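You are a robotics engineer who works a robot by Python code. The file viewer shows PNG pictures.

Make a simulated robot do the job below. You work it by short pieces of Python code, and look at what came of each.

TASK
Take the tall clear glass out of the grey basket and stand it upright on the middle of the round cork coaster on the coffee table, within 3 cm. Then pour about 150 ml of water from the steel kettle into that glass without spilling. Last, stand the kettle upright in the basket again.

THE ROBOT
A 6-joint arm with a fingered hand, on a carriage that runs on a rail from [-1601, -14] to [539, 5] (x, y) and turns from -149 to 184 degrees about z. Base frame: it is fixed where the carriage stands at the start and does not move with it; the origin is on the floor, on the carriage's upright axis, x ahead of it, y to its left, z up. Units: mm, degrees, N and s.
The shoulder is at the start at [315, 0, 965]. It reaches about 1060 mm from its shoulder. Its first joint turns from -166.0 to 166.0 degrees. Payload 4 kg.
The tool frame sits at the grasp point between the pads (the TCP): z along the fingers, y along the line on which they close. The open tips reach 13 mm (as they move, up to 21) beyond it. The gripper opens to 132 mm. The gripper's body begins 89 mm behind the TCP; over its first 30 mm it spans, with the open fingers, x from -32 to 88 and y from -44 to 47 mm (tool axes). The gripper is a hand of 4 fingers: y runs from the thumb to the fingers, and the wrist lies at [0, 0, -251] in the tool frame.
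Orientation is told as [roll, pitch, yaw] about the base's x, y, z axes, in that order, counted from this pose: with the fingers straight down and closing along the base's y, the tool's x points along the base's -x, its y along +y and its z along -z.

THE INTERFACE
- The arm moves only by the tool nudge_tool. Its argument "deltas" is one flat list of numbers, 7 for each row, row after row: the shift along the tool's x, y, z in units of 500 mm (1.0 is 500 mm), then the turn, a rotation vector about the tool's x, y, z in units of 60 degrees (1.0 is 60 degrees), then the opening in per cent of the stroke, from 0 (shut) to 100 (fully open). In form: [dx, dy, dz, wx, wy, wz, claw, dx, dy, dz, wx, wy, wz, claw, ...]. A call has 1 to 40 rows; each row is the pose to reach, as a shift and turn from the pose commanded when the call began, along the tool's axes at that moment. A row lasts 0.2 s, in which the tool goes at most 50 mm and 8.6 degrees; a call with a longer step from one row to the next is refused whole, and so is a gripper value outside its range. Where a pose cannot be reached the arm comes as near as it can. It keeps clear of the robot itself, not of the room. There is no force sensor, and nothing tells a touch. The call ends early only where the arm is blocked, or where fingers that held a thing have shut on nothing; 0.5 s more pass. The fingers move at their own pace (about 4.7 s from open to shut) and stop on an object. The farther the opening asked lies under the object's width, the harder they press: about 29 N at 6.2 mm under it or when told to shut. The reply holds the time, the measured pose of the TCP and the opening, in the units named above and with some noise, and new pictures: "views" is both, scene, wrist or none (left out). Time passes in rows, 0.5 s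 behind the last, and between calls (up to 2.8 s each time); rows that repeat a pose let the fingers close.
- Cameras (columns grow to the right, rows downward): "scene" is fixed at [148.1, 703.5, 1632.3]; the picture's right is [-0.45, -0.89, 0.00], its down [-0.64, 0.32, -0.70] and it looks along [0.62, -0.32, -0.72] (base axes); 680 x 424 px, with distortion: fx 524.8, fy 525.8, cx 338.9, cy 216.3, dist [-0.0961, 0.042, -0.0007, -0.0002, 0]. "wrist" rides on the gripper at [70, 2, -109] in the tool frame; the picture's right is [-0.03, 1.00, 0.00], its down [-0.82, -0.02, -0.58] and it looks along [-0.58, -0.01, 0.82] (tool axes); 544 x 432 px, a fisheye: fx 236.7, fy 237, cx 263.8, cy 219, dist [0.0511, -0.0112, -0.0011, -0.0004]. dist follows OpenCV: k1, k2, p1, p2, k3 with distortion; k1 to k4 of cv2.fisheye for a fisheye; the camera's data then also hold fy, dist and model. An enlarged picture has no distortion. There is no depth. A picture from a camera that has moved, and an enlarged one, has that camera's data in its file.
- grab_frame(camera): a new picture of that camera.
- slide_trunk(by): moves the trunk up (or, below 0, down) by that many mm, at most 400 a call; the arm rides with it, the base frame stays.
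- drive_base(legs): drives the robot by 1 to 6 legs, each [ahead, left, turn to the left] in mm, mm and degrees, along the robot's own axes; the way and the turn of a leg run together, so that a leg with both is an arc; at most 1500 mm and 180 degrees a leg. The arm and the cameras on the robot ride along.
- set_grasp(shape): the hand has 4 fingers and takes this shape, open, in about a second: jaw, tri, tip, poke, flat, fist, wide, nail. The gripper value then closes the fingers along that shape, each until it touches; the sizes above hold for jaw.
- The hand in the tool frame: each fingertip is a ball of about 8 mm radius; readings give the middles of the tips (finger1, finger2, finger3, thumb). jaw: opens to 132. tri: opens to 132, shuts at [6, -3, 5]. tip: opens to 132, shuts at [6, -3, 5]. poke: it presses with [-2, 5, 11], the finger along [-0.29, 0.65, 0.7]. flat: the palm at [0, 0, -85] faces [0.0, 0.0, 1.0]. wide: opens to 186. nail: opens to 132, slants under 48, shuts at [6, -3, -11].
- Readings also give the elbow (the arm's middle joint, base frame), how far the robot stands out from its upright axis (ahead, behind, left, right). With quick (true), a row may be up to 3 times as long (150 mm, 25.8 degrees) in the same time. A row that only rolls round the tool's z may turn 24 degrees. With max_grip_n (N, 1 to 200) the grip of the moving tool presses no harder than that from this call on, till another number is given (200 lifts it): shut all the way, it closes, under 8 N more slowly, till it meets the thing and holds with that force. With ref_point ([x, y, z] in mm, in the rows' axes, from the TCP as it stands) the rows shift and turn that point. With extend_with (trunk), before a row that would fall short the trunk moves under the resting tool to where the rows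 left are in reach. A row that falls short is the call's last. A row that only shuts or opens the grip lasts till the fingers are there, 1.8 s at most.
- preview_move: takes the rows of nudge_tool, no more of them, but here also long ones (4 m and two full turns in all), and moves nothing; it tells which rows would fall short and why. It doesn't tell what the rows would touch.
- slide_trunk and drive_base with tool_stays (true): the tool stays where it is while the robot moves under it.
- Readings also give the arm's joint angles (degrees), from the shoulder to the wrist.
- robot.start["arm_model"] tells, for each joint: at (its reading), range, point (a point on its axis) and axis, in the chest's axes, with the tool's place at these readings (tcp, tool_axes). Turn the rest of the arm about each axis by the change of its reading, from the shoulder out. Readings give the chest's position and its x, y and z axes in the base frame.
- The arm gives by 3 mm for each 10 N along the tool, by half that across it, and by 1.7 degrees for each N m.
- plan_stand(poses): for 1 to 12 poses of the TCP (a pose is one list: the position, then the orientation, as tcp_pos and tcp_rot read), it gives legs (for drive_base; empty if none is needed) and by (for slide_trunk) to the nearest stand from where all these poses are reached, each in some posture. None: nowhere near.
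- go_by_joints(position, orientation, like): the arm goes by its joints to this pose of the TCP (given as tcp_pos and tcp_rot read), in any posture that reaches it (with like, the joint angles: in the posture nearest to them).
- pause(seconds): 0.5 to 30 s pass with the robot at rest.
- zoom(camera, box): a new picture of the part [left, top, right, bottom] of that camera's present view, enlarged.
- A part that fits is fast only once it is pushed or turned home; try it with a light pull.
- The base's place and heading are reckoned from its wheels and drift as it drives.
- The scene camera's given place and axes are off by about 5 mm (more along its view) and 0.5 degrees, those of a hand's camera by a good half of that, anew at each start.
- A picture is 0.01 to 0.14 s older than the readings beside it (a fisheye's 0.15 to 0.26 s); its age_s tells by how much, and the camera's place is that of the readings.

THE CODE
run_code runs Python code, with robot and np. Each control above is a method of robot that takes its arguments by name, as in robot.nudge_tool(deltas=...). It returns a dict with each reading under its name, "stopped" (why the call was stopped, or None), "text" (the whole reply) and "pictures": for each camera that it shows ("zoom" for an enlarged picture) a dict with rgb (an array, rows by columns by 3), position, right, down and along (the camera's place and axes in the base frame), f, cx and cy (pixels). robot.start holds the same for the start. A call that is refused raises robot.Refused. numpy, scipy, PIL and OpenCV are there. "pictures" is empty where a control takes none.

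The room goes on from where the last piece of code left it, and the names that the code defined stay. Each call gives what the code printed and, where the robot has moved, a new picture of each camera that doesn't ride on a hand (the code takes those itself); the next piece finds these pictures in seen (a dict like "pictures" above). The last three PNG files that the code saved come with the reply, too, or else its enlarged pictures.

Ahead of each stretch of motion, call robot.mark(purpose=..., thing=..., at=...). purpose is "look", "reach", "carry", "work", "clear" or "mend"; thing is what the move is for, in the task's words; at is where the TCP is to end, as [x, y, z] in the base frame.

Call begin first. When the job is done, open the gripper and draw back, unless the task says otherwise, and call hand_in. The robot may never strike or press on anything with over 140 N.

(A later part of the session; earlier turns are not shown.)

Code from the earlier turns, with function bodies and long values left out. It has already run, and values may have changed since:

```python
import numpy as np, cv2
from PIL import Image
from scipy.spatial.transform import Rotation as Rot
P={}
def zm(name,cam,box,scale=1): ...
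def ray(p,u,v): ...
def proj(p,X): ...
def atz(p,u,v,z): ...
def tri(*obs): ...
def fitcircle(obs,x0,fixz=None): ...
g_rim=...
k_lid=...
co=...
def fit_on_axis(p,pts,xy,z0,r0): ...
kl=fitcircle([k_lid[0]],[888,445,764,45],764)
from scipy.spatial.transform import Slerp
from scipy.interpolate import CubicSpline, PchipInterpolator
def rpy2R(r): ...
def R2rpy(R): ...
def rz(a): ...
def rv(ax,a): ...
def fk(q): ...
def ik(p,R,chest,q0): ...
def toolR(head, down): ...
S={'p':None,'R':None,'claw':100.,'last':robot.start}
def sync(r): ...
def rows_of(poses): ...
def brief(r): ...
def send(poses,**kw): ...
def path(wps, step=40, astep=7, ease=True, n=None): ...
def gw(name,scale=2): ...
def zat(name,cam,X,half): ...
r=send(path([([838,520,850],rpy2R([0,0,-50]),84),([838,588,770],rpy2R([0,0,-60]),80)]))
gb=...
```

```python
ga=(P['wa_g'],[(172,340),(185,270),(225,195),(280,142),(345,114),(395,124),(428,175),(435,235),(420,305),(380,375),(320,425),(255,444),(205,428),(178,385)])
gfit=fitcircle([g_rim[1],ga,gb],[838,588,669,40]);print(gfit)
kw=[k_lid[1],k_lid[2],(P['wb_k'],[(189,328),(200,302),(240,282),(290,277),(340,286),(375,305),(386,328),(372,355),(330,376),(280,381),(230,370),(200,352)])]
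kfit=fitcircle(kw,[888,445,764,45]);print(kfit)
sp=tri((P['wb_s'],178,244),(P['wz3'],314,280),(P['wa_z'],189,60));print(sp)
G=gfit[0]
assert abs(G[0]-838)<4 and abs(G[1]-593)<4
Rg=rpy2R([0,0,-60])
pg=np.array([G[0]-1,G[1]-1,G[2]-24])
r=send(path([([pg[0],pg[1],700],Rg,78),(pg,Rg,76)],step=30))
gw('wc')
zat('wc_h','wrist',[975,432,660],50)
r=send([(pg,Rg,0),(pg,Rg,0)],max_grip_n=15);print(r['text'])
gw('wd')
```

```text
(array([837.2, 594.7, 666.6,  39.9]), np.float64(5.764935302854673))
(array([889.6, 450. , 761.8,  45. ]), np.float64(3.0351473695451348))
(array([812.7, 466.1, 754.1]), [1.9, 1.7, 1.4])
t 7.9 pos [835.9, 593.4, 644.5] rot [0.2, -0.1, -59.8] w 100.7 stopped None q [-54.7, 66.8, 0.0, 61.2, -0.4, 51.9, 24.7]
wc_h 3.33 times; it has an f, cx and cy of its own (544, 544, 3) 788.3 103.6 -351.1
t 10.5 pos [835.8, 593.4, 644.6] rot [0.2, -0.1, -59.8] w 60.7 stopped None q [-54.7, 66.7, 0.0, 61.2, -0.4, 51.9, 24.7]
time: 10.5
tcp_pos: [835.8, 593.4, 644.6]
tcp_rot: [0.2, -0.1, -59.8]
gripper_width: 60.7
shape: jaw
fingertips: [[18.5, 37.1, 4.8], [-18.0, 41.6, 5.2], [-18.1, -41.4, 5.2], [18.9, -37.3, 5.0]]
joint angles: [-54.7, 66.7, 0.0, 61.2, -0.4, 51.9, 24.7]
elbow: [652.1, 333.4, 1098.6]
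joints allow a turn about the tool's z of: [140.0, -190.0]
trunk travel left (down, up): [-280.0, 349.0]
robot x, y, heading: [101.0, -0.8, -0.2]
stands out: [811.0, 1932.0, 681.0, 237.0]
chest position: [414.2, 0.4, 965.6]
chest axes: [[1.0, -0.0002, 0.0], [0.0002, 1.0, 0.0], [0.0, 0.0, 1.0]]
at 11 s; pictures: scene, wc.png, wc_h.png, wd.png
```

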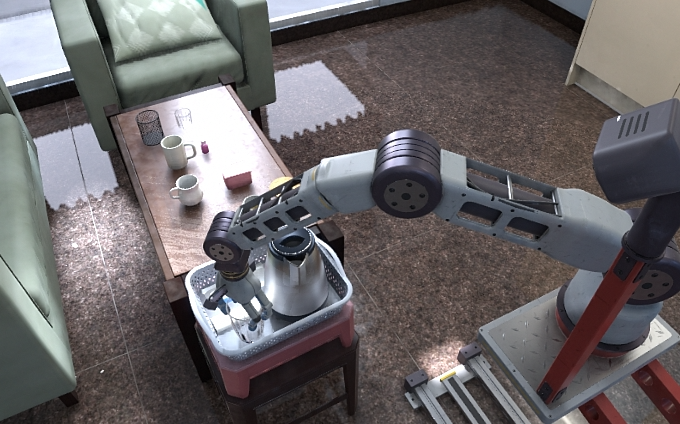

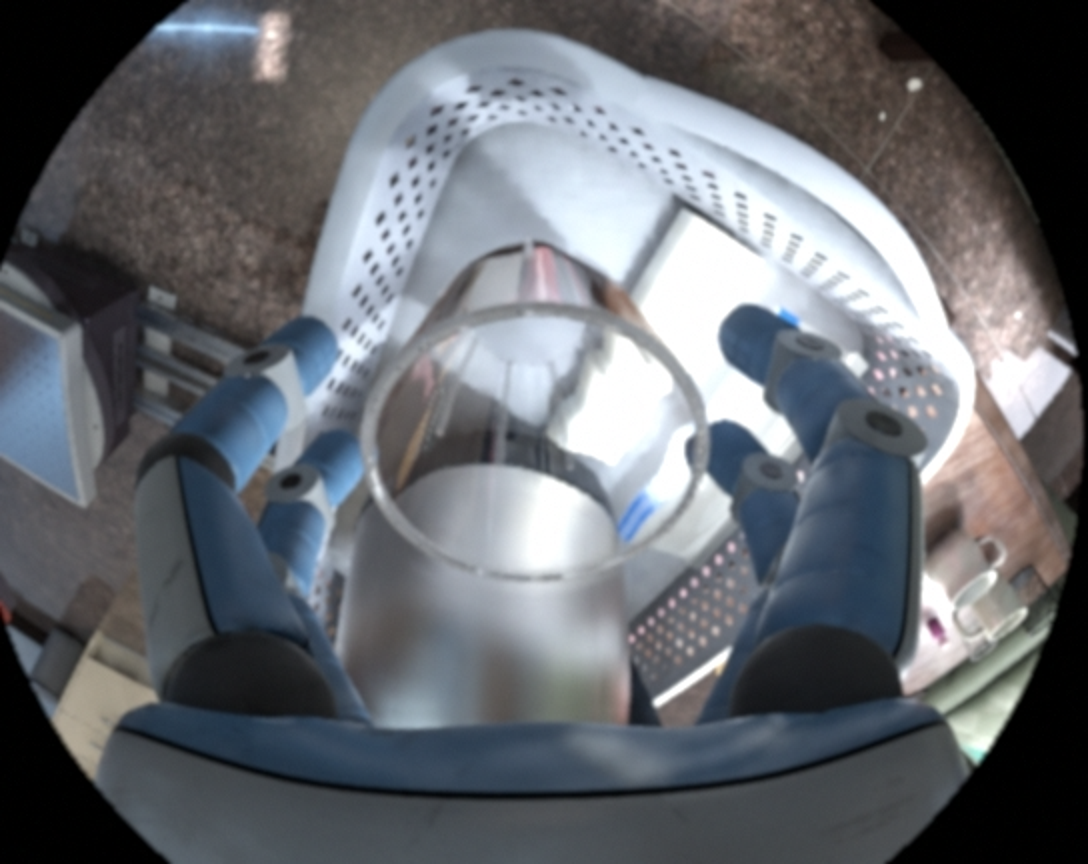

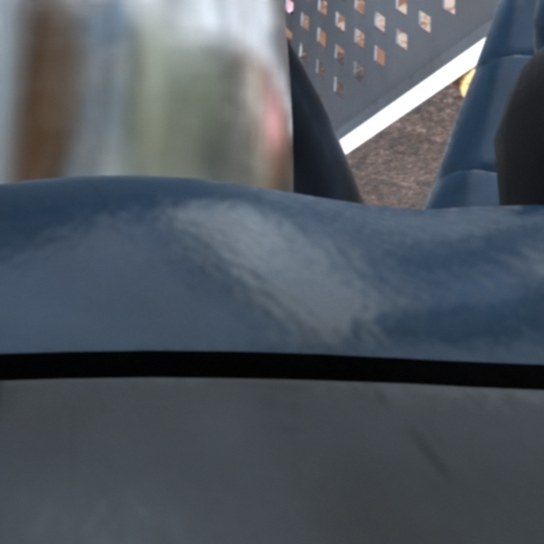

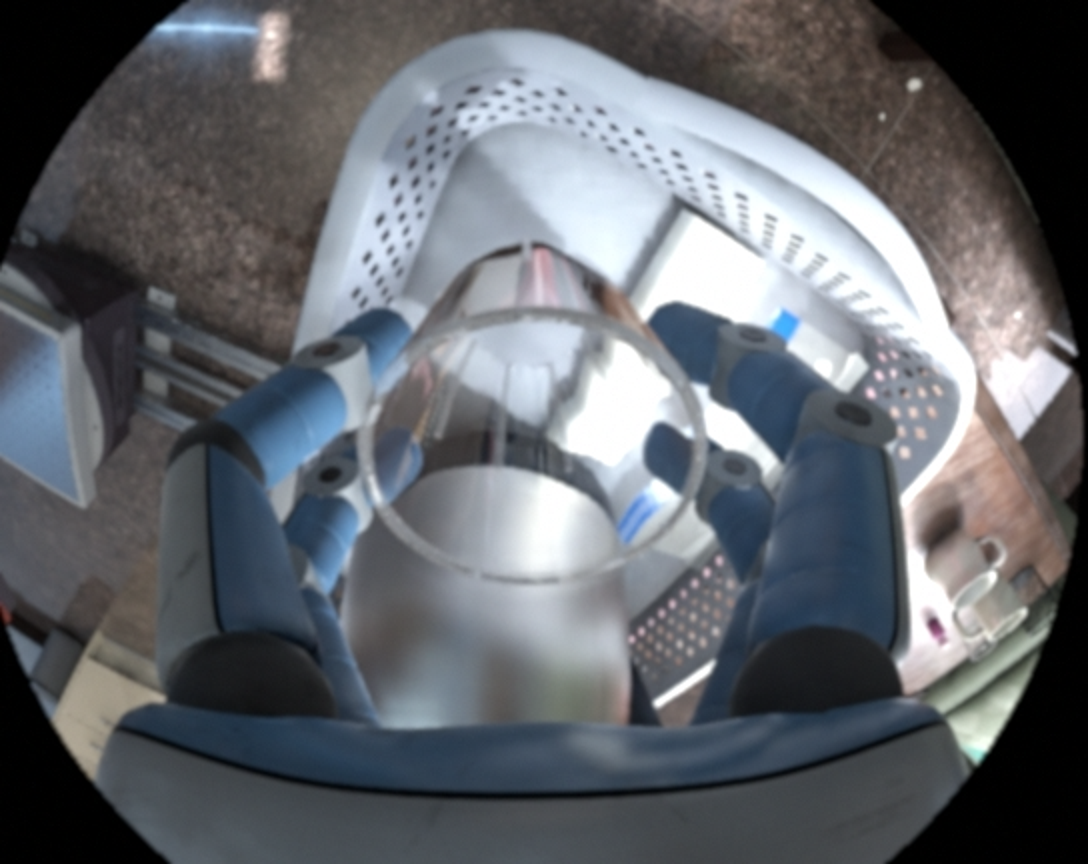

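```python
zat('wd_g','wrist',[838,592,660],100)
robot.mark(purpose='carry',thing='tall clear glass',at=[1356,290,562])
r=send(path([([pg[0],pg[1],790],Rg,0)],step=30))
gw('we');zat('we_g','wrist',[838,592,807],100)
KA=np.array([889.6,450,0]);ku=np.array([np.cos(np.radians(-10.8)),np.sin(np.radians(-10.8)),0]);kv=np.cross([0,0,1],ku)
def onplane(p,u,v,off):
    o,d=ray(p,u,v);t=(off-(o-KA)@kv)/(d@kv);X=o+t*d;return np.array([(X-KA)@ku,X[2]])
print('outer',[onplane(P['wb_h'],u,v,8) for u,v in [(289,52),(320,105),(355,170),(385,250),(410,320),(429,400),(420,447)]])
print('inner far',[onplane(P['wb_h'],u,v,-10) for u,v in [(278,180),(300,245),(318,320),(332,385)]])
print('top under near',[onplane(P['wb_h'],u,v,17) for u,v in [(263,358),(332,385),(380,402)]])
print('top far',[onplane(P['wb_h'],u,v,-14) for u,v in [(190,471),(270,490),(305,498)]])
```

```text
wd_g 2.41 times; it has an f, cx and cy of its own (544, 544, 3) 569.9 271.2 241.7
t 12.6 pos [837.0, 593.8, 790.7] rot [0.2, 0.0, -59.8] w 59.0 stopped None q [-54.7, 55.3, 0.0, 61.1, -0.3, 63.4, 24.5]
we_g 2.41 times; it has an f, cx and cy of its own (544, 544, 3) 569.9 274.2 241.7
outer [array([105.8, 589.3]), array([118.8, 610. ]), array([131.7, 634.7]), array([138.2, 666.2]), array([142.7, 690.9]), array([142. , 717.9]), array([131.6, 735.2])]
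inner far [array([108.6, 639.8]), array([115. , 664.7]), array([117.8, 692. ]), array([119.2, 713.3])]
top under near [array([ 59.7, 738.5]), array([ 85.4, 736.7]), array([104.8, 734.7])]
top far [array([ 61.2, 754.4]), array([ 90.3, 750.8]), array([104. , 749.1])]
at 13 s; pictures: scene, wd_g.png, we.png, we_g.png
```

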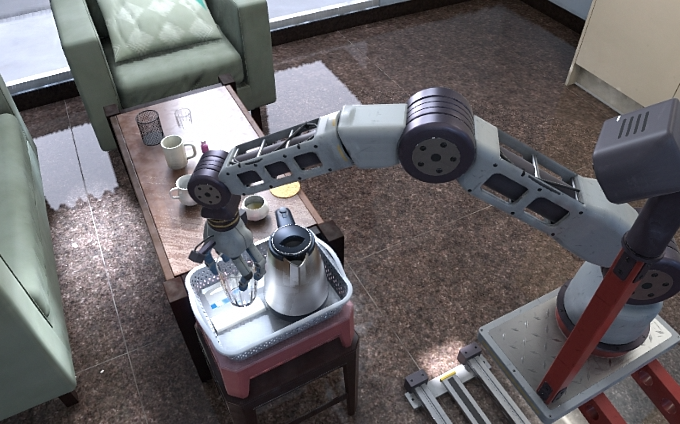

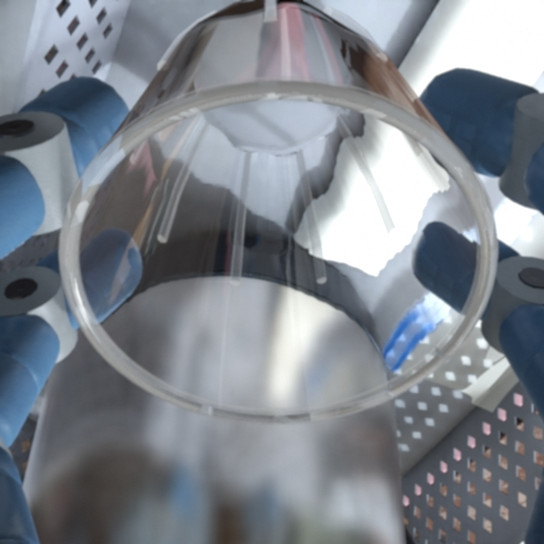

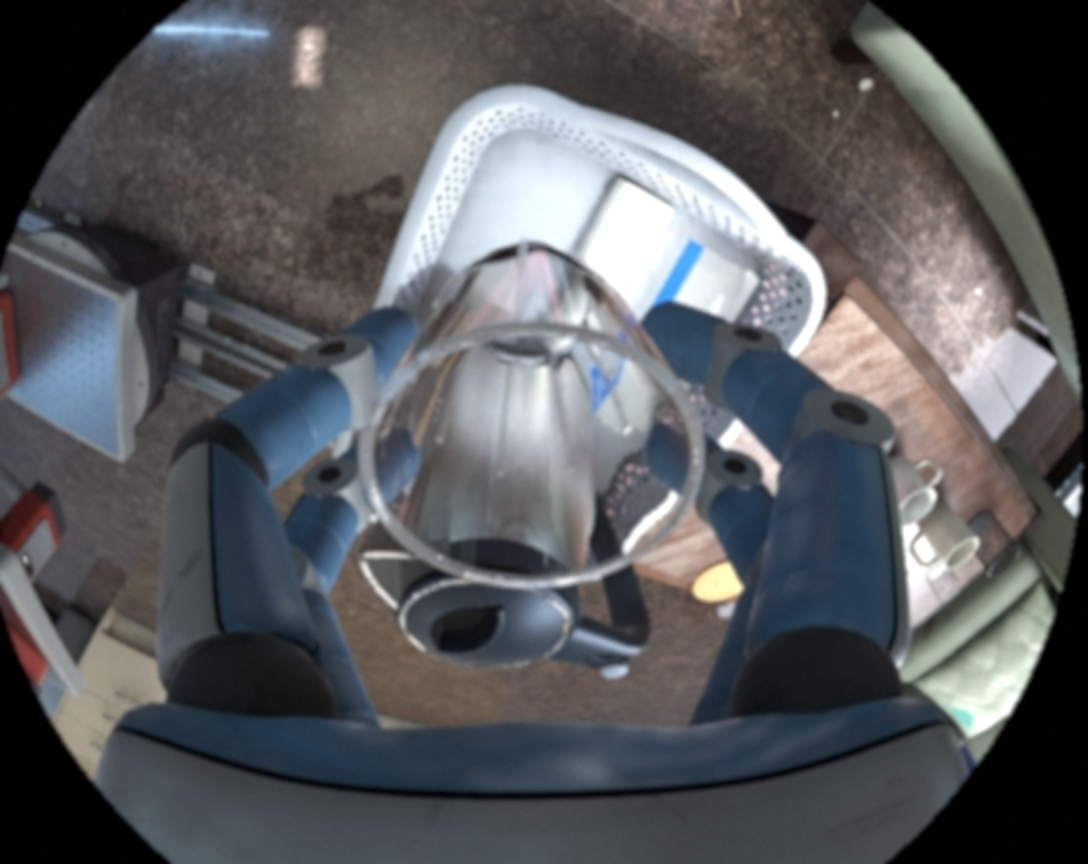

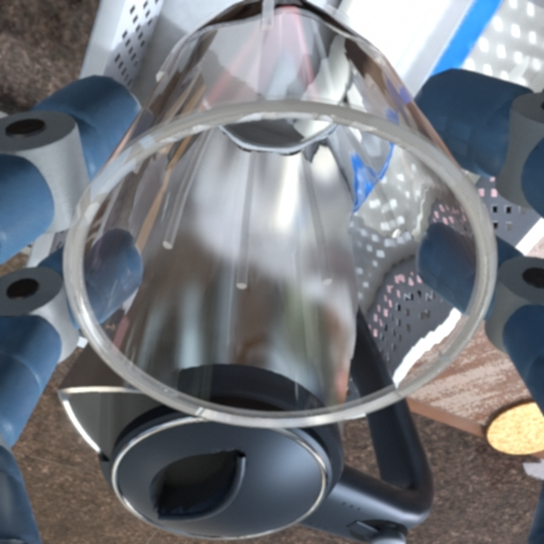

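```python
def pourpose(head,tilt,lip,dn=0,grip=(110,690)):
    # lip is at (r=-78,z=755) in kettle profile
    R=toolR(head,dn+tilt);Rk=toolR(head,tilt)
    off=Rk@np.array([755-grip[1],0,78+grip[0]])
    return np.array(lip)-off,R
for bx in (450,500,535):
    ch=np.array([314+bx,0,965.8]);print('base',bx)
    for dn in (-10,0,15):
        q,e,m=ik(KA+110*ku+[0,0,690],toolR(169,dn),ch,[-40,60,0,90,50,90,-70]);print(' grasp',dn,q,round(e),round(m))
        q,e,m=ik(KA+200*ku+[0,0,690],toolR(169,dn),ch,[-40,60,0,90,50,90,-70]);print(' pre',dn,q,round(e),round(m))
        q,e,m=ik(KA+110*ku+[0,0,790],toolR(169,dn),ch,[-40,60,0,90,50,90,-70]);print(' lift',dn,q,round(e),round(m))
    for head in (60,90,110):
        for t in (0,40,80):
            p,R=pourpose(head,t,[1358,280,720 if t==0 else 610])
            q,e,m=ik(p,R,ch,[0,60,0,90,90,90,-100]);print('  pour',head,t,q,round(e),round(m))
```

```text
base 450
 grasp -10 [-38.7  83.2   0.   73.5  55.5 114.3 -70.7] 0 1
 pre -10 [-32.9  89.2   0.   55.8  54.8 123.3 -61.6] 0 -8
 lift -10 [-38.7  70.6   0.   83.9  56.3 115.5 -68.7] 0 0
 grasp 0 [-38.4  77.8   0.   78.1  52.  105.5 -71.2] 0 10
 pre 0 [-32.7  83.5   0.   61.2  49.4 114.7 -64. ] 0 0
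 lift 0 [-38.4  65.7   0.   86.6  52.9 107.6 -68.2] 0 7
 grasp 15 [-39.1  69.4   0.   85.3  47.8  91.8 -70.9] 0 23
 pre 15 [-33.2  74.7   0.   70.   43.3 100.9 -65.8] 0 14
 lift 15 [-39.1  57.9   0.   91.2  48.1  95.5 -66.7] 0 19
  pour 60 0 [  15.    75.7    0.   115.4  104.7   92.9 -100.8] 0 22
  pour 60 40 [  6.7  48.7   0.  127.9 110.5  48.7 -85.8] 0 19
  pour 60 80 [-16.8  34.6   0.  105.1  12.4  33.6  36.9] 0 42
  pour 90 0 [ 15.   82.4   0.   73.6  76.2  96.1 -66.7] 0 19
  pour 90 40 [  9.4  58.8   0.   92.   60.8  60.  -56.2] 0 55
  pour 90 80 [-13.2  41.    0.   92.1  13.7  45.4   3.7] 0 55
  pour 110 0 [ 10.4 106.9   0.   11.5  74.7 114.5 -32. ] 9 0
  pour 110 40 [  6.   72.2   0.   58.4  44.3  80.6 -46.2] 0 34
  pour 110 80 [-13.   46.6   0.   80.7  12.2  54.5 -14.3] 0 61
base 500
 grasp -10 [-41.8  80.8   0.   82.3  56.6 109.8 -75.7] 0 5
 pre -10 [-35.3  84.9   0.   68.3  53.4 117.5 -68.4] 0 -3
 lift -10 [-41.8  68.1   0.   92.2  57.4 111.4 -73.2] 0 4
 grasp 0 [-41.5  75.3   0.   86.6  53.9 100.9 -75.5] 0 14
 pre 0 [-35.1  79.4   0.   73.   49.5 108.8 -69.3] 0 6
 lift 0 [-41.5  63.    0.   94.8  54.7 103.3 -72. ] 0 12
 grasp 15 [-42.2  66.9   0.   93.5  50.8  87.2 -74.3] 0 28
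 pre 15 [-35.7  70.9   0.   80.6  44.8  95.1 -69.6] 0 20
 lift 15 [-42.2  55.    0.   99.2  50.7  91.1 -69.6] 0 24
  pour 60 0 [  17.2   76.7    0.   121.9  102.1   94.1 -108.2] 0 21
  pour 60 40 [  7.6  47.9   0.  135.7 115.   51.4 -94.2] 0 11
  pour 60 80 [-18.5  30.    0.  114.1  13.7  29.   36.9] 0 33
  pour 90 0 [ 16.3  79.3   0.   84.6  74.3  94.5 -74.5] 0 21
  pour 90 40 [ 10.2  55.3   0.  102.1  63.7  57.3 -63.3] 0 45
  pour 90 80 [-14.4  36.    0.  102.3  15.1  40.2   3. ] 0 45
  pour 110 0 [ 10.8  93.1   0.   43.9  66.4 110.5 -51.3] 0 5
  pour 110 40 [  6.4  65.8   0.   73.7  45.4  74.4 -52.9] 0 41
  pour 110 80 [-14.1  41.    0.   92.1  13.3  48.7 -14.9] 0 55
base 535
 grasp -10 [-44.3  79.5   0.   87.6  57.9 107.1 -78.9] 0 8
 pre -10 [-37.3  82.7   0.   75.4  53.5 114.  -72.2] 0 1
 lift -10 [-44.3  66.7   0.   97.3  58.7 108.7 -76.2] 0 6
 grasp 0 [-44.   73.9   0.   91.9  55.8  98.1 -78.3] 0 17
 pre 0 [-37.   77.2   0.   79.9  50.3 105.1 -72.5] 0 10
 lift 0 [-44.   61.4   0.  100.   56.4 100.6 -74.6] 0 14
 grasp 15 [-44.7  65.5   0.   98.5  53.3  84.3 -76.8] 0 31
 pre 15 [-37.6  68.8   0.   87.1  46.4  91.4 -72.1] 0 24
 lift 15 [-44.7  53.3   0.  104.3  53.   88.2 -71.6] 0 27
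  pour 60 0 [  19.2   78.     0.   126.1   99.9   94.4 -113.7] 0 21
  pour 60 40 [   8.5   47.9    0.   140.9  117.9   53.7 -100.2] 0 6
  pour 60 80 [-19.9  27.1   0.  120.   14.8  26.   37. ] 0 27
  pour 90 0 [ 17.4  77.8   0.   91.3  72.9  93.3 -79.6] 0 22
  pour 90 40 [ 10.9  53.2   0.  108.7  65.8  55.5 -68.3] 0 38
  pour 90 80 [-15.4  32.7   0.  108.9  16.2  36.9   2.5] 0 38
  pour 110 0 [ 11.4  87.9   0.   57.3  63.4 107.3 -59.3] 0 8
  pour 110 40 [  6.8  62.3   0.   82.6  46.4  70.9 -57.1] 0 44
  pour 110 80 [-14.9  37.5   0.   99.3  14.2  45.  -15.3] 0 48
at 13 s; pictures: none, as the robot has not moved
```

```python
p_before=S['p'].copy();c0=np.array(S['last']['chest position'])
r=robot.drive_base(legs=[[420,0,0]]);print(r['text']);sync(r)
gw('wf')
if not r['stopped']:
    Rc=rpy2R([0,0,-25])
    r=send(path([([1335,340,735],rpy2R([0,0,-30]),0),([1356,290,660],Rc,0)]))
    gw('wg');zat('wg_c','wrist',[1358,288,472],60)
```

```text
time: 15.7
tcp_pos: [1255.6, 592.5, 791.2]
tcp_rot: [0.3, -0.1, -60.1]
gripper_width: 59.0
shape: jaw
fingertips: [[18.5, 35.4, 5.3], [-18.0, 41.6, 5.2], [-18.1, -42.5, 5.4], [19.2, -34.4, 5.1]]
joint angles: [-54.7, 55.3, 0.0, 61.1, -0.3, 63.4, 24.6]
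elbow: [1047.2, 302.6, 1176.1]
trunk travel left (down, up): [-280.0, 349.0]
robot x, y, heading: [515.5, 3.5, -0.4]
stands out: [811.0, 2347.0, 681.0, 238.0]
chest position: [829.0, 3.3, 965.0]
chest axes: [[1.0, -0.0064, -0.0001], [0.0064, 1.0, 0.0], [0.0001, 0.0, 1.0]]
t 19.0 pos [1353.7, 288.3, 659.4] rot [0.1, 0.0, -25.1] w 59.0 stopped None q [-29.0, 51.0, 0.0, 95.1, 0.1, 33.8, -36.4]
wg_c 3.80 times; it has an f, cx and cy of its own (544, 544, 3) 900.0 266.4 654.5
at 19 s; pictures: scene, wf.png, wg.png, wg_c.png
```

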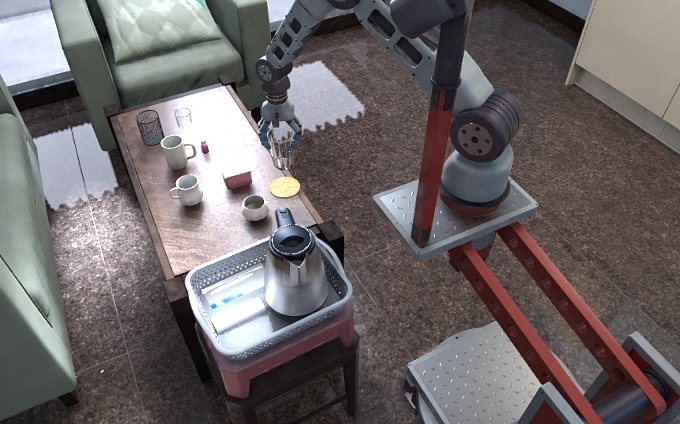

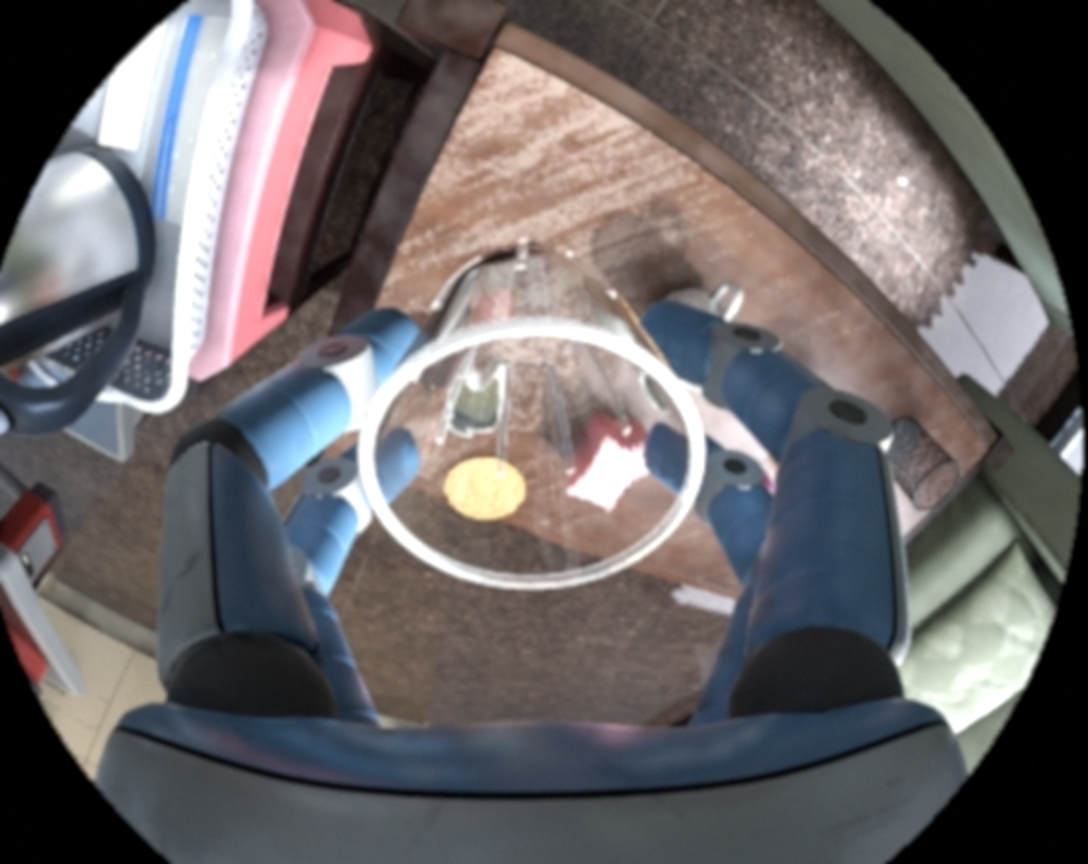

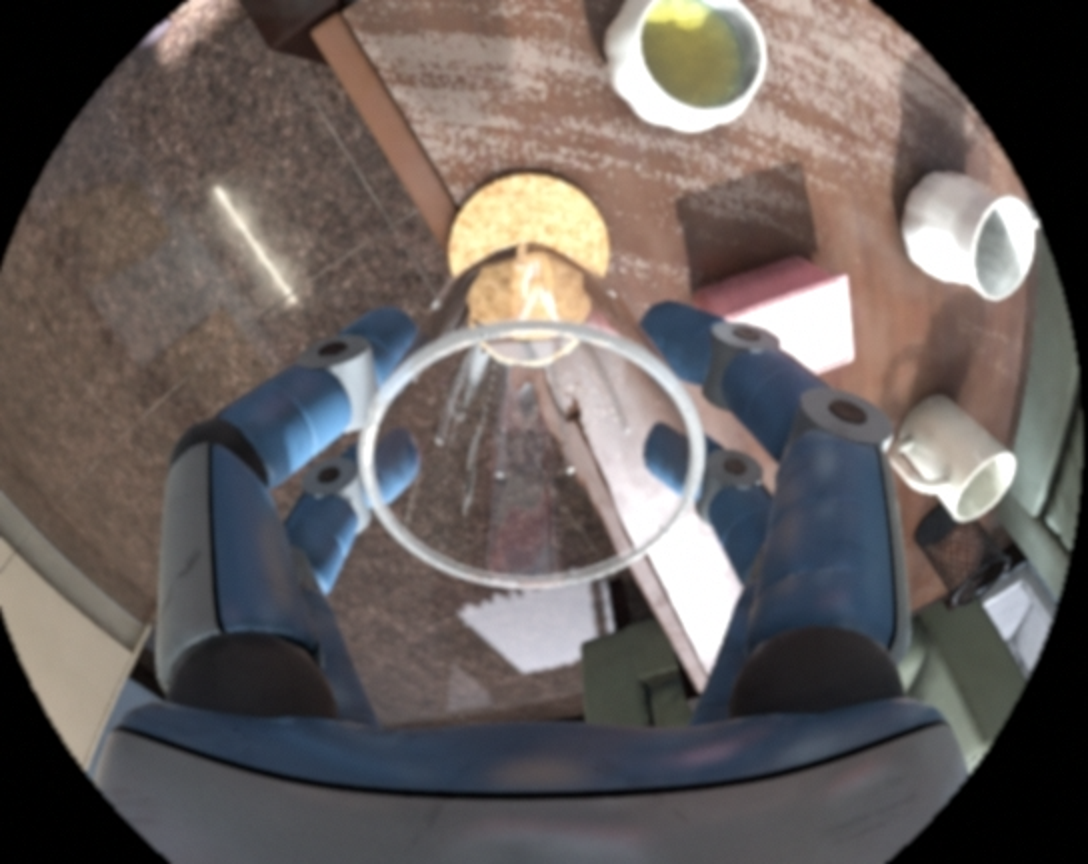

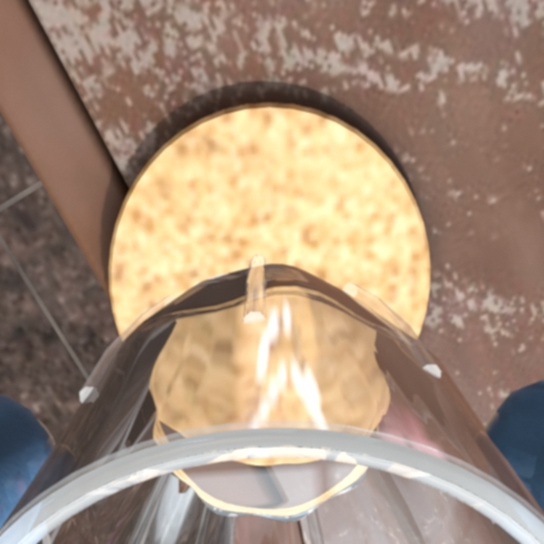

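```python
cg=(P['wg_c'],[(113,300),(111,265),(118,215),(145,163),(195,122),(265,105),(330,117),(385,158),(418,210),(429,265),(425,315)])
cf=(P['wf'],[(u/2-.25,v/2-.25) for u,v in [(444,488),(456,465),(485,457),(514,467),(526,490),(514,512),(485,521),(455,511)]])
print(fitcircle([cg,cf],[1356,288,472,50]))
print(fitcircle([cg,co[1]],[1356,288,472,50]))
print(fitcircle([cg,co[0]],[1356,288,472,50]))
for zz in (466,472,478): print(zz,fitcircle([cg],[1356,288,472,50],zz))
zm('g2','scene',[248,125,318,200])
# handle side view from the stored picture wf
def rectify(p,X,f,size=800,up=(0,0,1)):
    a=np.array(X,float)-p['position'];a/=np.linalg.norm(a);rr=np.cross(a,up);rr/=np.linalg.norm(rr);d=np.cross(a,rr)
    u,v=np.meshgrid(np.arange(size),np.arange(size));c=size/2
    D=((u-c)/f)[...,None]*rr+((v-c)/f)[...,None]*d+a
    q=proj(p,D.reshape(-1,3)*100+p['position']).reshape(size,size,2).astype(np.float32)
    return dict(rgb=cv2.remap(p['rgb'],q[...,0],q[...,1],cv2.INTER_CUBIC),position=p['position'],right=rr,down=d,along=a,f=f,cx=c,cy=c)
def planeview(p,off,name,sc=3,rr=(-100,180),zr=(530,790)):
    u,v=np.meshgrid(np.arange(rr[0],rr[1],1/sc),np.arange(zr[1],zr[0],-1/sc))
    X=KA+u[...,None]*ku+v[...,None]*np.array([0,0,1])+off*kv
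    q=proj(p,X.reshape(-1,3)).reshape(*u.shape,2).astype(np.float32)
    im=cv2.remap(p['rgb'],q[...,0],q[...,1],cv2.INTER_CUBIC).copy()
    for a in range(rr[0],rr[1],20):
        cv2.line(im,(int((a-rr[0])*sc),0),(int((a-rr[0])*sc),im.shape[0]),(0,200,0),1);cv2.putText(im,str(a),(int((a-rr[0])*sc)+2,12),0,.4,(255,255,0))
    for b in range(zr[0]+10,zr[1],20):
        cv2.line(im,(0,int((zr[1]-b)*sc)),(im.shape[1],int((zr[1]-b)*sc)),(0,200,0),1);cv2.putText(im,str(b),(0,int((zr[1]-b)*sc)-2),0,.4,(255,255,0))
    Image.fromarray(im).save(name+'.png')
planeview(P['wf'],0,'pv1');planeview(P['wb_k'],0,'pv2')
```

```text
(array([1355.2,  288.2,  463.5,   51.1]), np.float64(1.298930725885339))
(array([1354. ,  288.7,  468.7,   50.2]), np.float64(1.0073248614564994))
(array([1352.4,  289.4,  478.2,   49. ]), np.float64(1.3455100284977946))
466 (array([1354.5,  288.5,  472. ,   50.6]), np.float64(1.2129540131298564))
472 (array([1353.3,  289.1,  472. ,   49.6]), np.float64(1.2129537809383595))
478 (array([1352. ,  289.7,  472. ,   48.6]), np.float64(1.2129531069370225))
g2 5.62 times; it has an f, cx and cy of its own (423, 680, 3) 2949.3 655.4 514.7
at 19 s; pictures: g2.png, pv1.png, pv2.png
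```

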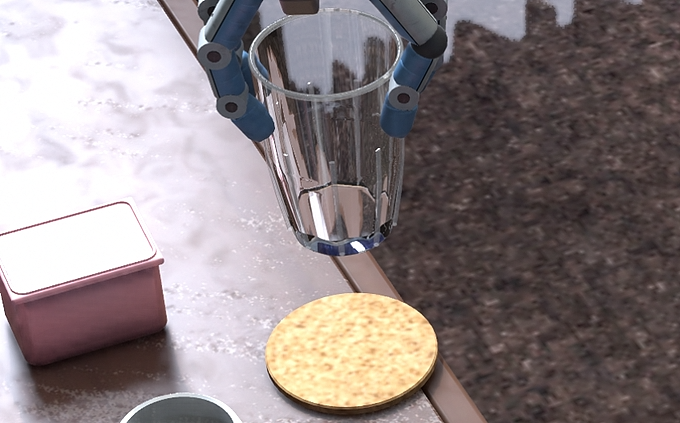

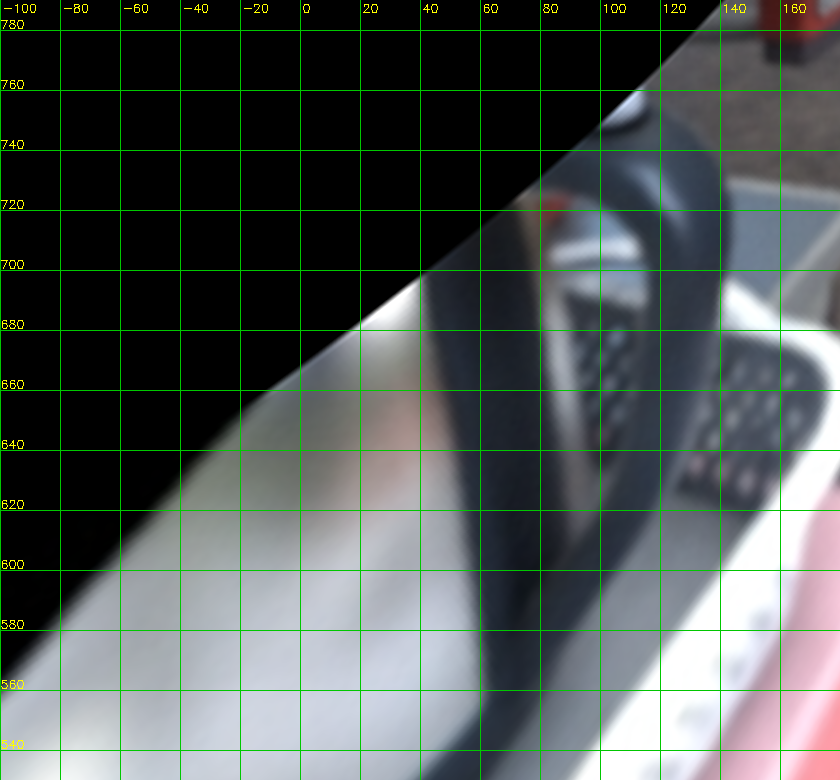

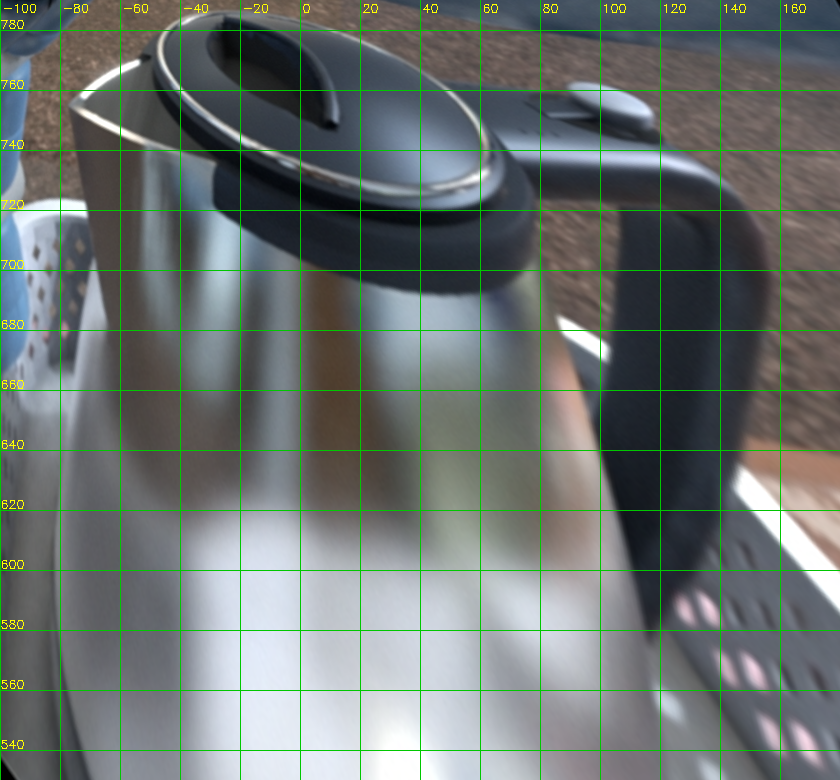

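```python
r2=(P['g2'],[(251,55),(258,35),(277,20),(335,10),(372,17),(396,35),(401,55),(390,78),(360,94),(320,98),(283,91),(259,74)])
rh=(P['we_g'],[(69,250),(85,195),(130,152),(200,120),(275,108),(350,120),(420,155),(470,205),(487,260),(475,320),(430,375),(360,408),(285,418),(205,410),(130,372),(85,315)])
a=fitcircle([rh],[838,590,812,40],812);print('rim in hand',a, 'tcp z 790.7')
for zz in (808,816): print(zz,fitcircle([rh],[838,590,812,40],zz))
for zz in (681,686,690):
    a=fitcircle([r2],[1358,286,681,40],zz);print(zz,a)
    print('  base',fit_on_axis(P['g2'],[(294,234),(303,246),(320,253),(345,256),(372,251),(390,238),(397,225)],a[0][:2],565,28))
print('base from wz3', fit_on_axis(P['wa_g'],[(103,330),(96,360),(102,395),(120,418)],[837.2,594.7],550,28))
print('roll corner', tri((P['wb_g'],467,92),(P['wc'],681/2,207/2)))
print('kettle base', fit_on_axis(P['k1'],[(255,375),(290,402),(335,412),(430,368)],kl[0][:2],540,80))
```

```text
rim in hand (array([ 840.6,  588.8, 2120.2,   40.7]), np.float64(3.958887723292131)) tcp z 790.7
808 (array([842.3, 585.8, 814.5,  42.6]), np.float64(3.958889089878981))
816 (array([838.8, 591.8, 812. ,  38.9]), np.float64(3.958888762069415))
681 (array([1363.3,  283. , -865. ,   39.9]), np.float64(1.465197219006591))
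  base (array([564. ,  29.7]), np.float64(1.208991282320114))
686 (array([1356.9,  285.2,  681. ,   39.7]), np.float64(1.4651976433031337))
  base (array([569.4,  29.4]), np.float64(1.2152036933296002))
690 (array([1351.8,  287. ,  681. ,   39.5]), np.float64(1.465197092668639))
  base (array([574.1,  29.4]), np.float64(1.210971166160904))
base from wz3 (array([551.8,  28.1]), np.float64(0.49146542963798967))
roll corner (array([876. , 665.2, 539. ]), [0.0, 0.0])
kettle base (array([557.9,  80.9]), np.float64(2.302214019148028))
at 19 s; pictures: none, as the robot has not moved
```

```python
S['p']=S['p']+np.array([-2.,-1.5,-0.5])
pc=np.array([1351.5,290,561.5])
r=send(path([(pc+[0,0,14],Rc,0)],step=30)+[(pc+[0,0,h],Rc,0) for h in (8,4,1.5,0)]);print(r['fingertips'])
zm('g3','scene',[248,135,318,210])
zat('wh_c','wrist',[1354,288,490],80)
```

```text
t 21.3 pos [1352.1, 291.8, 567.2] rot [0.0, -0.1, -25.2] w 59.0 stopped None q [-29.4, 61.3, 0.0, 91.6, -0.2, 27.1, -35.6]
[[18.5, 35.4, 5.3], [-18.0, 41.6, 5.2], [-18.1, -42.5, 5.4], [19.2, -34.4, 5.1]]
g3 5.63 times; it has an f, cx and cy of its own (423, 680, 3) 2952.8 655.8 458.7
wh_c 2.95 times; it has an f, cx and cy of its own (544, 544, 3) 697.4 289.4 473.4
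at 21 s; pictures: scene, g3.png, wh_c.png
```

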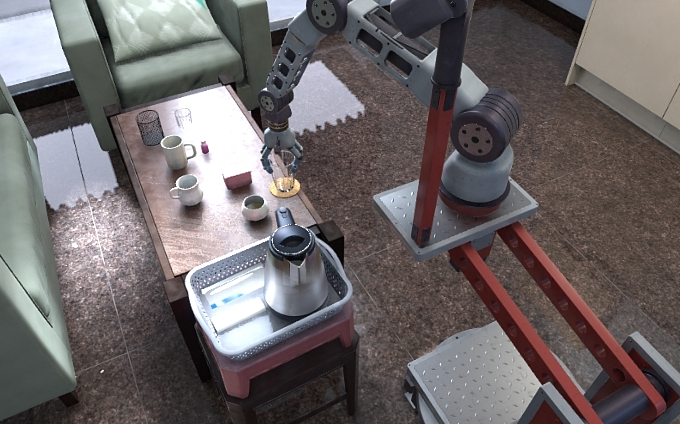

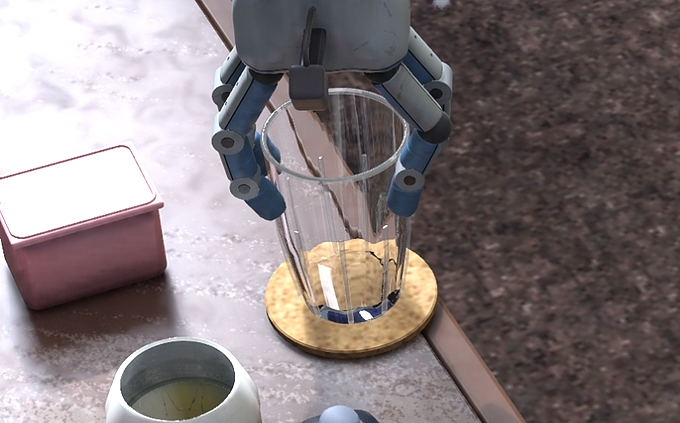

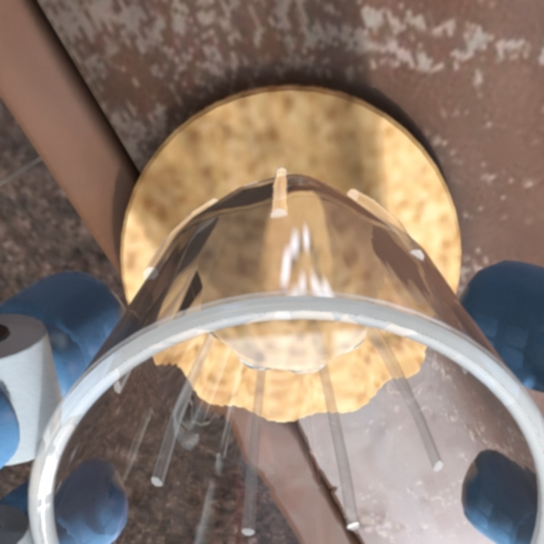

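```python
print(r['text'])
print(fk(r['joint angles'])[0], fk([-29.0, 51.0, 0.0, 95.1, 0.1, 33.8, -36.4])[0])
print('  base',fit_on_axis(P['g3'],[(312,313),(325,320),(350,323.5),(378,318),(396,306)],[1355.3,288.7],475,28))
r3=(P['g3'],[(262,135),(270,113),(287,100),(340,90),(380,97),(402,113),(409,133),(398,158),(370,174),(330,180),(295,174),(270,156)])
print('  rim',fit_on_axis(*r3,[1355.3,288.7],590,40))
ch_=(P['wh_c'],[(124,250),(135,195),(170,140),(225,102),(290,89),(350,100),(410,140),(448,200),(460,260)])
print(fitcircle([ch_,cg],[1354,288,470,50]))
for zz in (468,471,474): print(zz,fitcircle([ch_],[1354,288,470,50],zz))
```

```text
time: 21.3
tcp_pos: [1352.1, 291.8, 567.2]
tcp_rot: [0.0, -0.1, -25.2]
gripper_width: 59.0
shape: jaw
fingertips: [[18.5, 35.4, 5.3], [-18.0, 41.6, 5.2], [-18.1, -42.5, 5.4], [19.2, -34.4, 5.1]]
joint angles: [-29.4, 61.3, 0.0, 91.6, -0.2, 27.1, -35.6]
elbow: [1170.7, 189.8, 1131.3]
joints allow a turn about the tool's z of: [210.0, -130.0]
trunk travel left (down, up): [-280.0, 349.0]
robot x, y, heading: [515.5, 3.5, -0.4]
stands out: [899.0, 2347.0, 367.0, 238.0]
chest position: [828.7, 3.1, 965.2]
chest axes: [[1.0, -0.0065, 0.0003], [0.0065, 1.0, 0.0001], [-0.0003, -0.0001, 1.0]]
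[ 521.3  293.3 -399.3] [ 523.1  290.2 -305.4]
  base (array([479.8,  30. ]), np.float64(0.9912338613730478))
  rim (array([595.1,  40.2]), np.float64(1.410882629323608))
(array([1357.1,  289. ,  462.4,   51.4]), np.float64(5.373326185046635))
468 (array([1357.1,  291.2,  470. ,   50.1]), np.float64(0.819372216110607))
471 (array([1356.1,  291.7, -992.8,   49.4]), np.float64(0.819372607864023))
474 (array([1355.2,  292.1,  470.4,   48.7]), np.float64(0.8193720733664502))
at 21 s; pictures: none, as the robot has not moved
```

```python
p=gw('wh')
a=P['wg']['rgb'][105:305,160:370];b=p['rgb'][105:305,160:370]
im=np.concatenate([cv2.resize(x,None,fx=3.5,fy=3.5,interpolation=cv2.INTER_CUBIC) for x in (a,b)],1)
Image.fromarray(im).save('cmp.png')
for nm in ('wg','wh'):
    g=P[nm]['rgb'].astype(float)
    print(nm,g[284:298,255:270].mean((1,2)), g[157:172,225:230,2].mean(1), P[nm]['position'])
zm('g4','scene',[262,165,308,205])
```

```text
wg [103.3 105.1 112.5 130.8 151.  160.9 171.1 187.5 203.1 201.8 179.2 159.5
 160.5 169.1] [ 83.8  88.4  93.   96.6  97.   98.4 102.  113.8 134.6 153.8 167.8 173.6
 177.2 182.4 193.8] [1291.3  319.3  767.3]
wh [ 96.4  94.3  92.3  96.8 114.  134.8 144.8 150.9 166.  184.5 183.3 147.
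  97.1  70. ] [107.6 108.4 106.2 102.4  98.8  97.8 105.4 122.  139.  152.  160.8 166.6
 171.4 180.8 195.8] [1291.3  324.1  674. ]
g4 10.58 times; it has an f, cx and cy of its own (423, 680, 3) 5549.9 911.2 542.5
at 21 s; pictures: wh.png, cmp.png, g4.png
```

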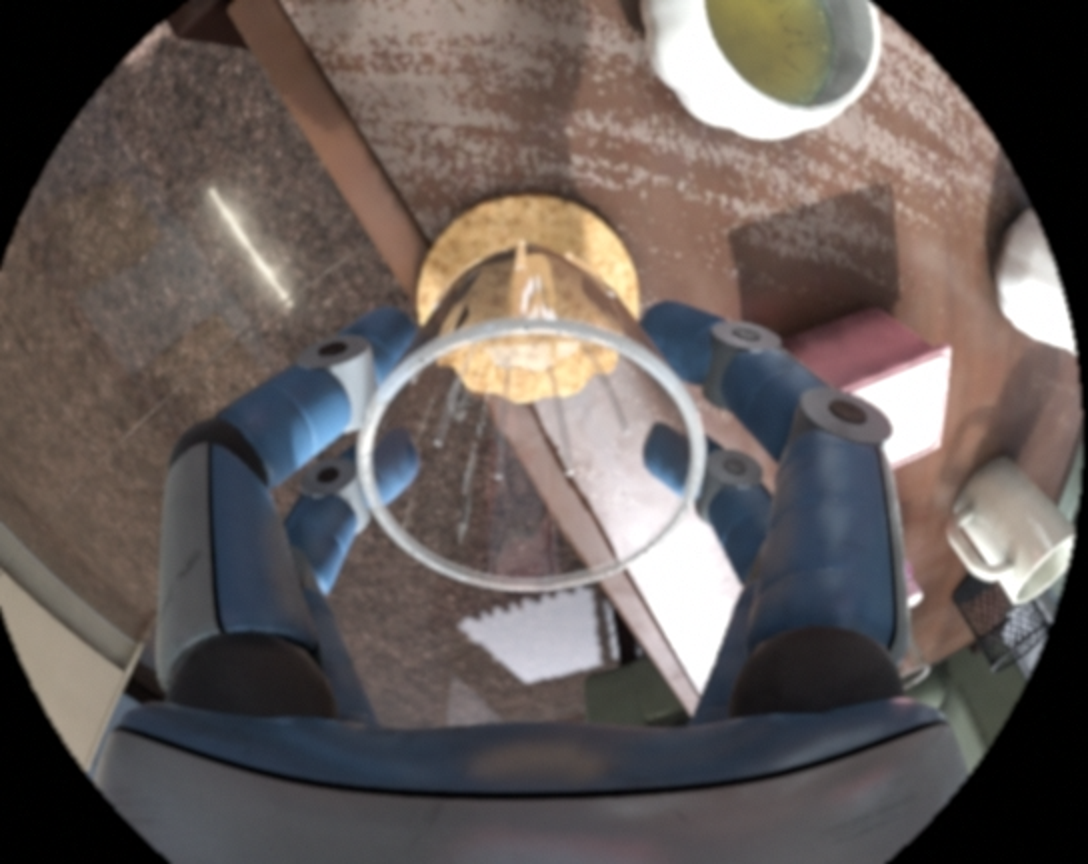

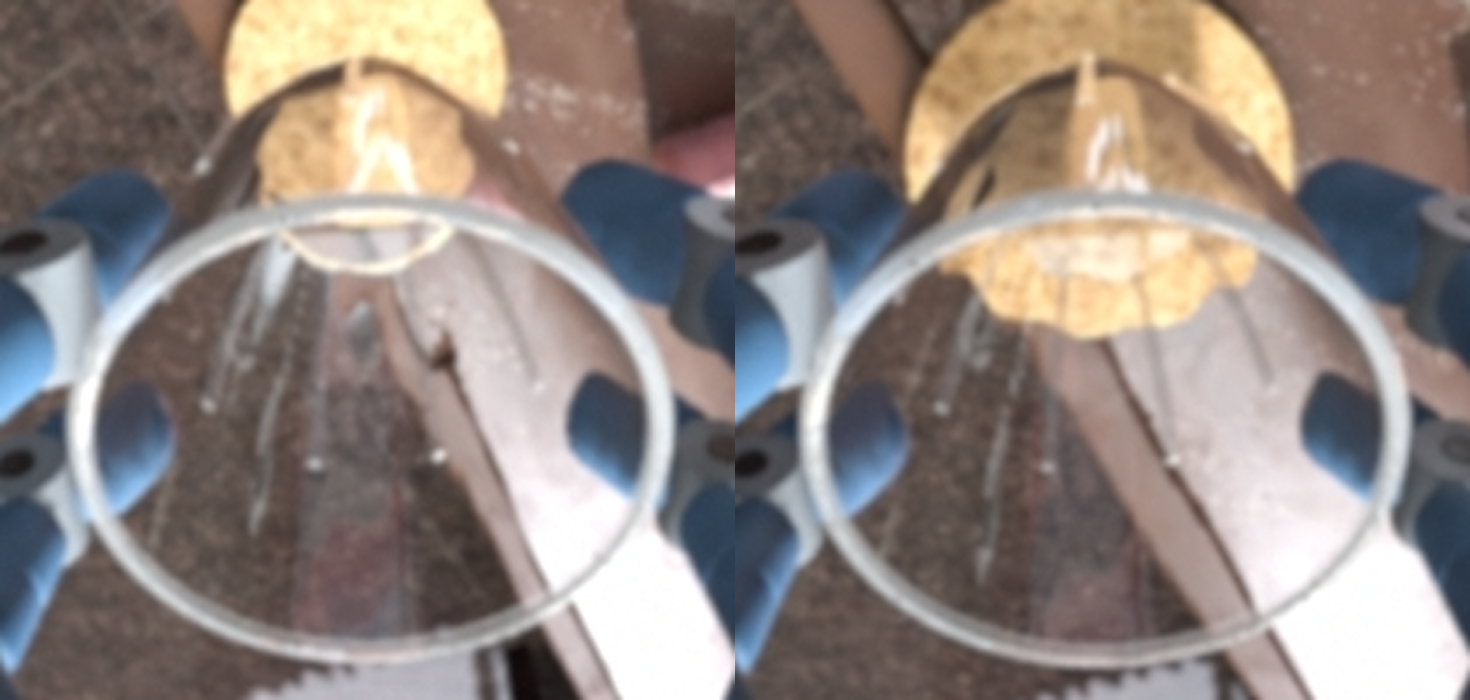

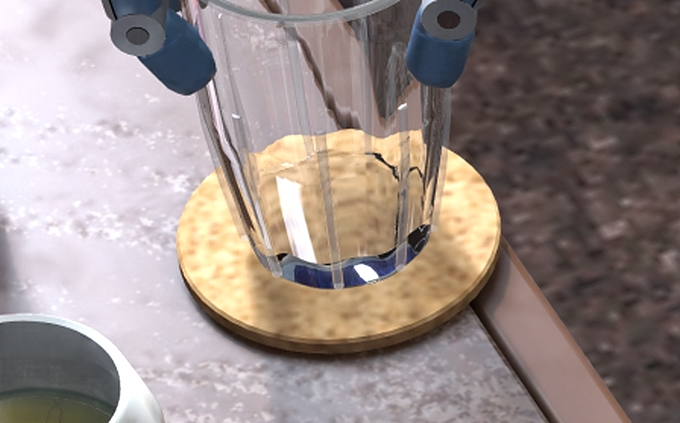

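```python
robot.mark(purpose='clear',thing='tall clear glass',at=[1351,290,650])
r=send([(pc+[0,0,2],Rc,44),(pc+[0,0,3],Rc,52),(pc+[0,0,3],Rc,74)])
print(r['fingertips'])
assert r['gripper_width']>88
r=send(path([(pc+[0,0,85],Rc,74)],step=30))
zat('wi_c','wrist',[1355,290,540],85)
zm('g5','scene',[252,140,318,205])
```

```text
t 23.2 pos [1352.5, 290.0, 565.1] rot [0.0, 0.0, -25.1] w 98.8 stopped None q [-29.3, 61.4, 0.0, 91.6, 0.1, 27.0, -36.0]
[[17.7, 56.8, 4.8], [-17.7, 58.2, 5.1], [-17.7, -57.6, 5.1], [17.4, -57.4, 4.8]]
t 24.6 pos [1352.1, 290.1, 648.7] rot [0.0, 0.0, -25.1] w 98.8 stopped None q [-29.2, 52.2, 0.0, 95.0, 0.1, 32.8, -36.1]
wi_c 2.67 times; it has an f, cx and cy of its own (544, 544, 3) 633.0 267.7 499.1
g5 6.50 times; it has an f, cx and cy of its own (423, 680, 3) 3409.1 691.4 496.6
at 25 s; pictures: scene, wi_c.png, g5.png
```

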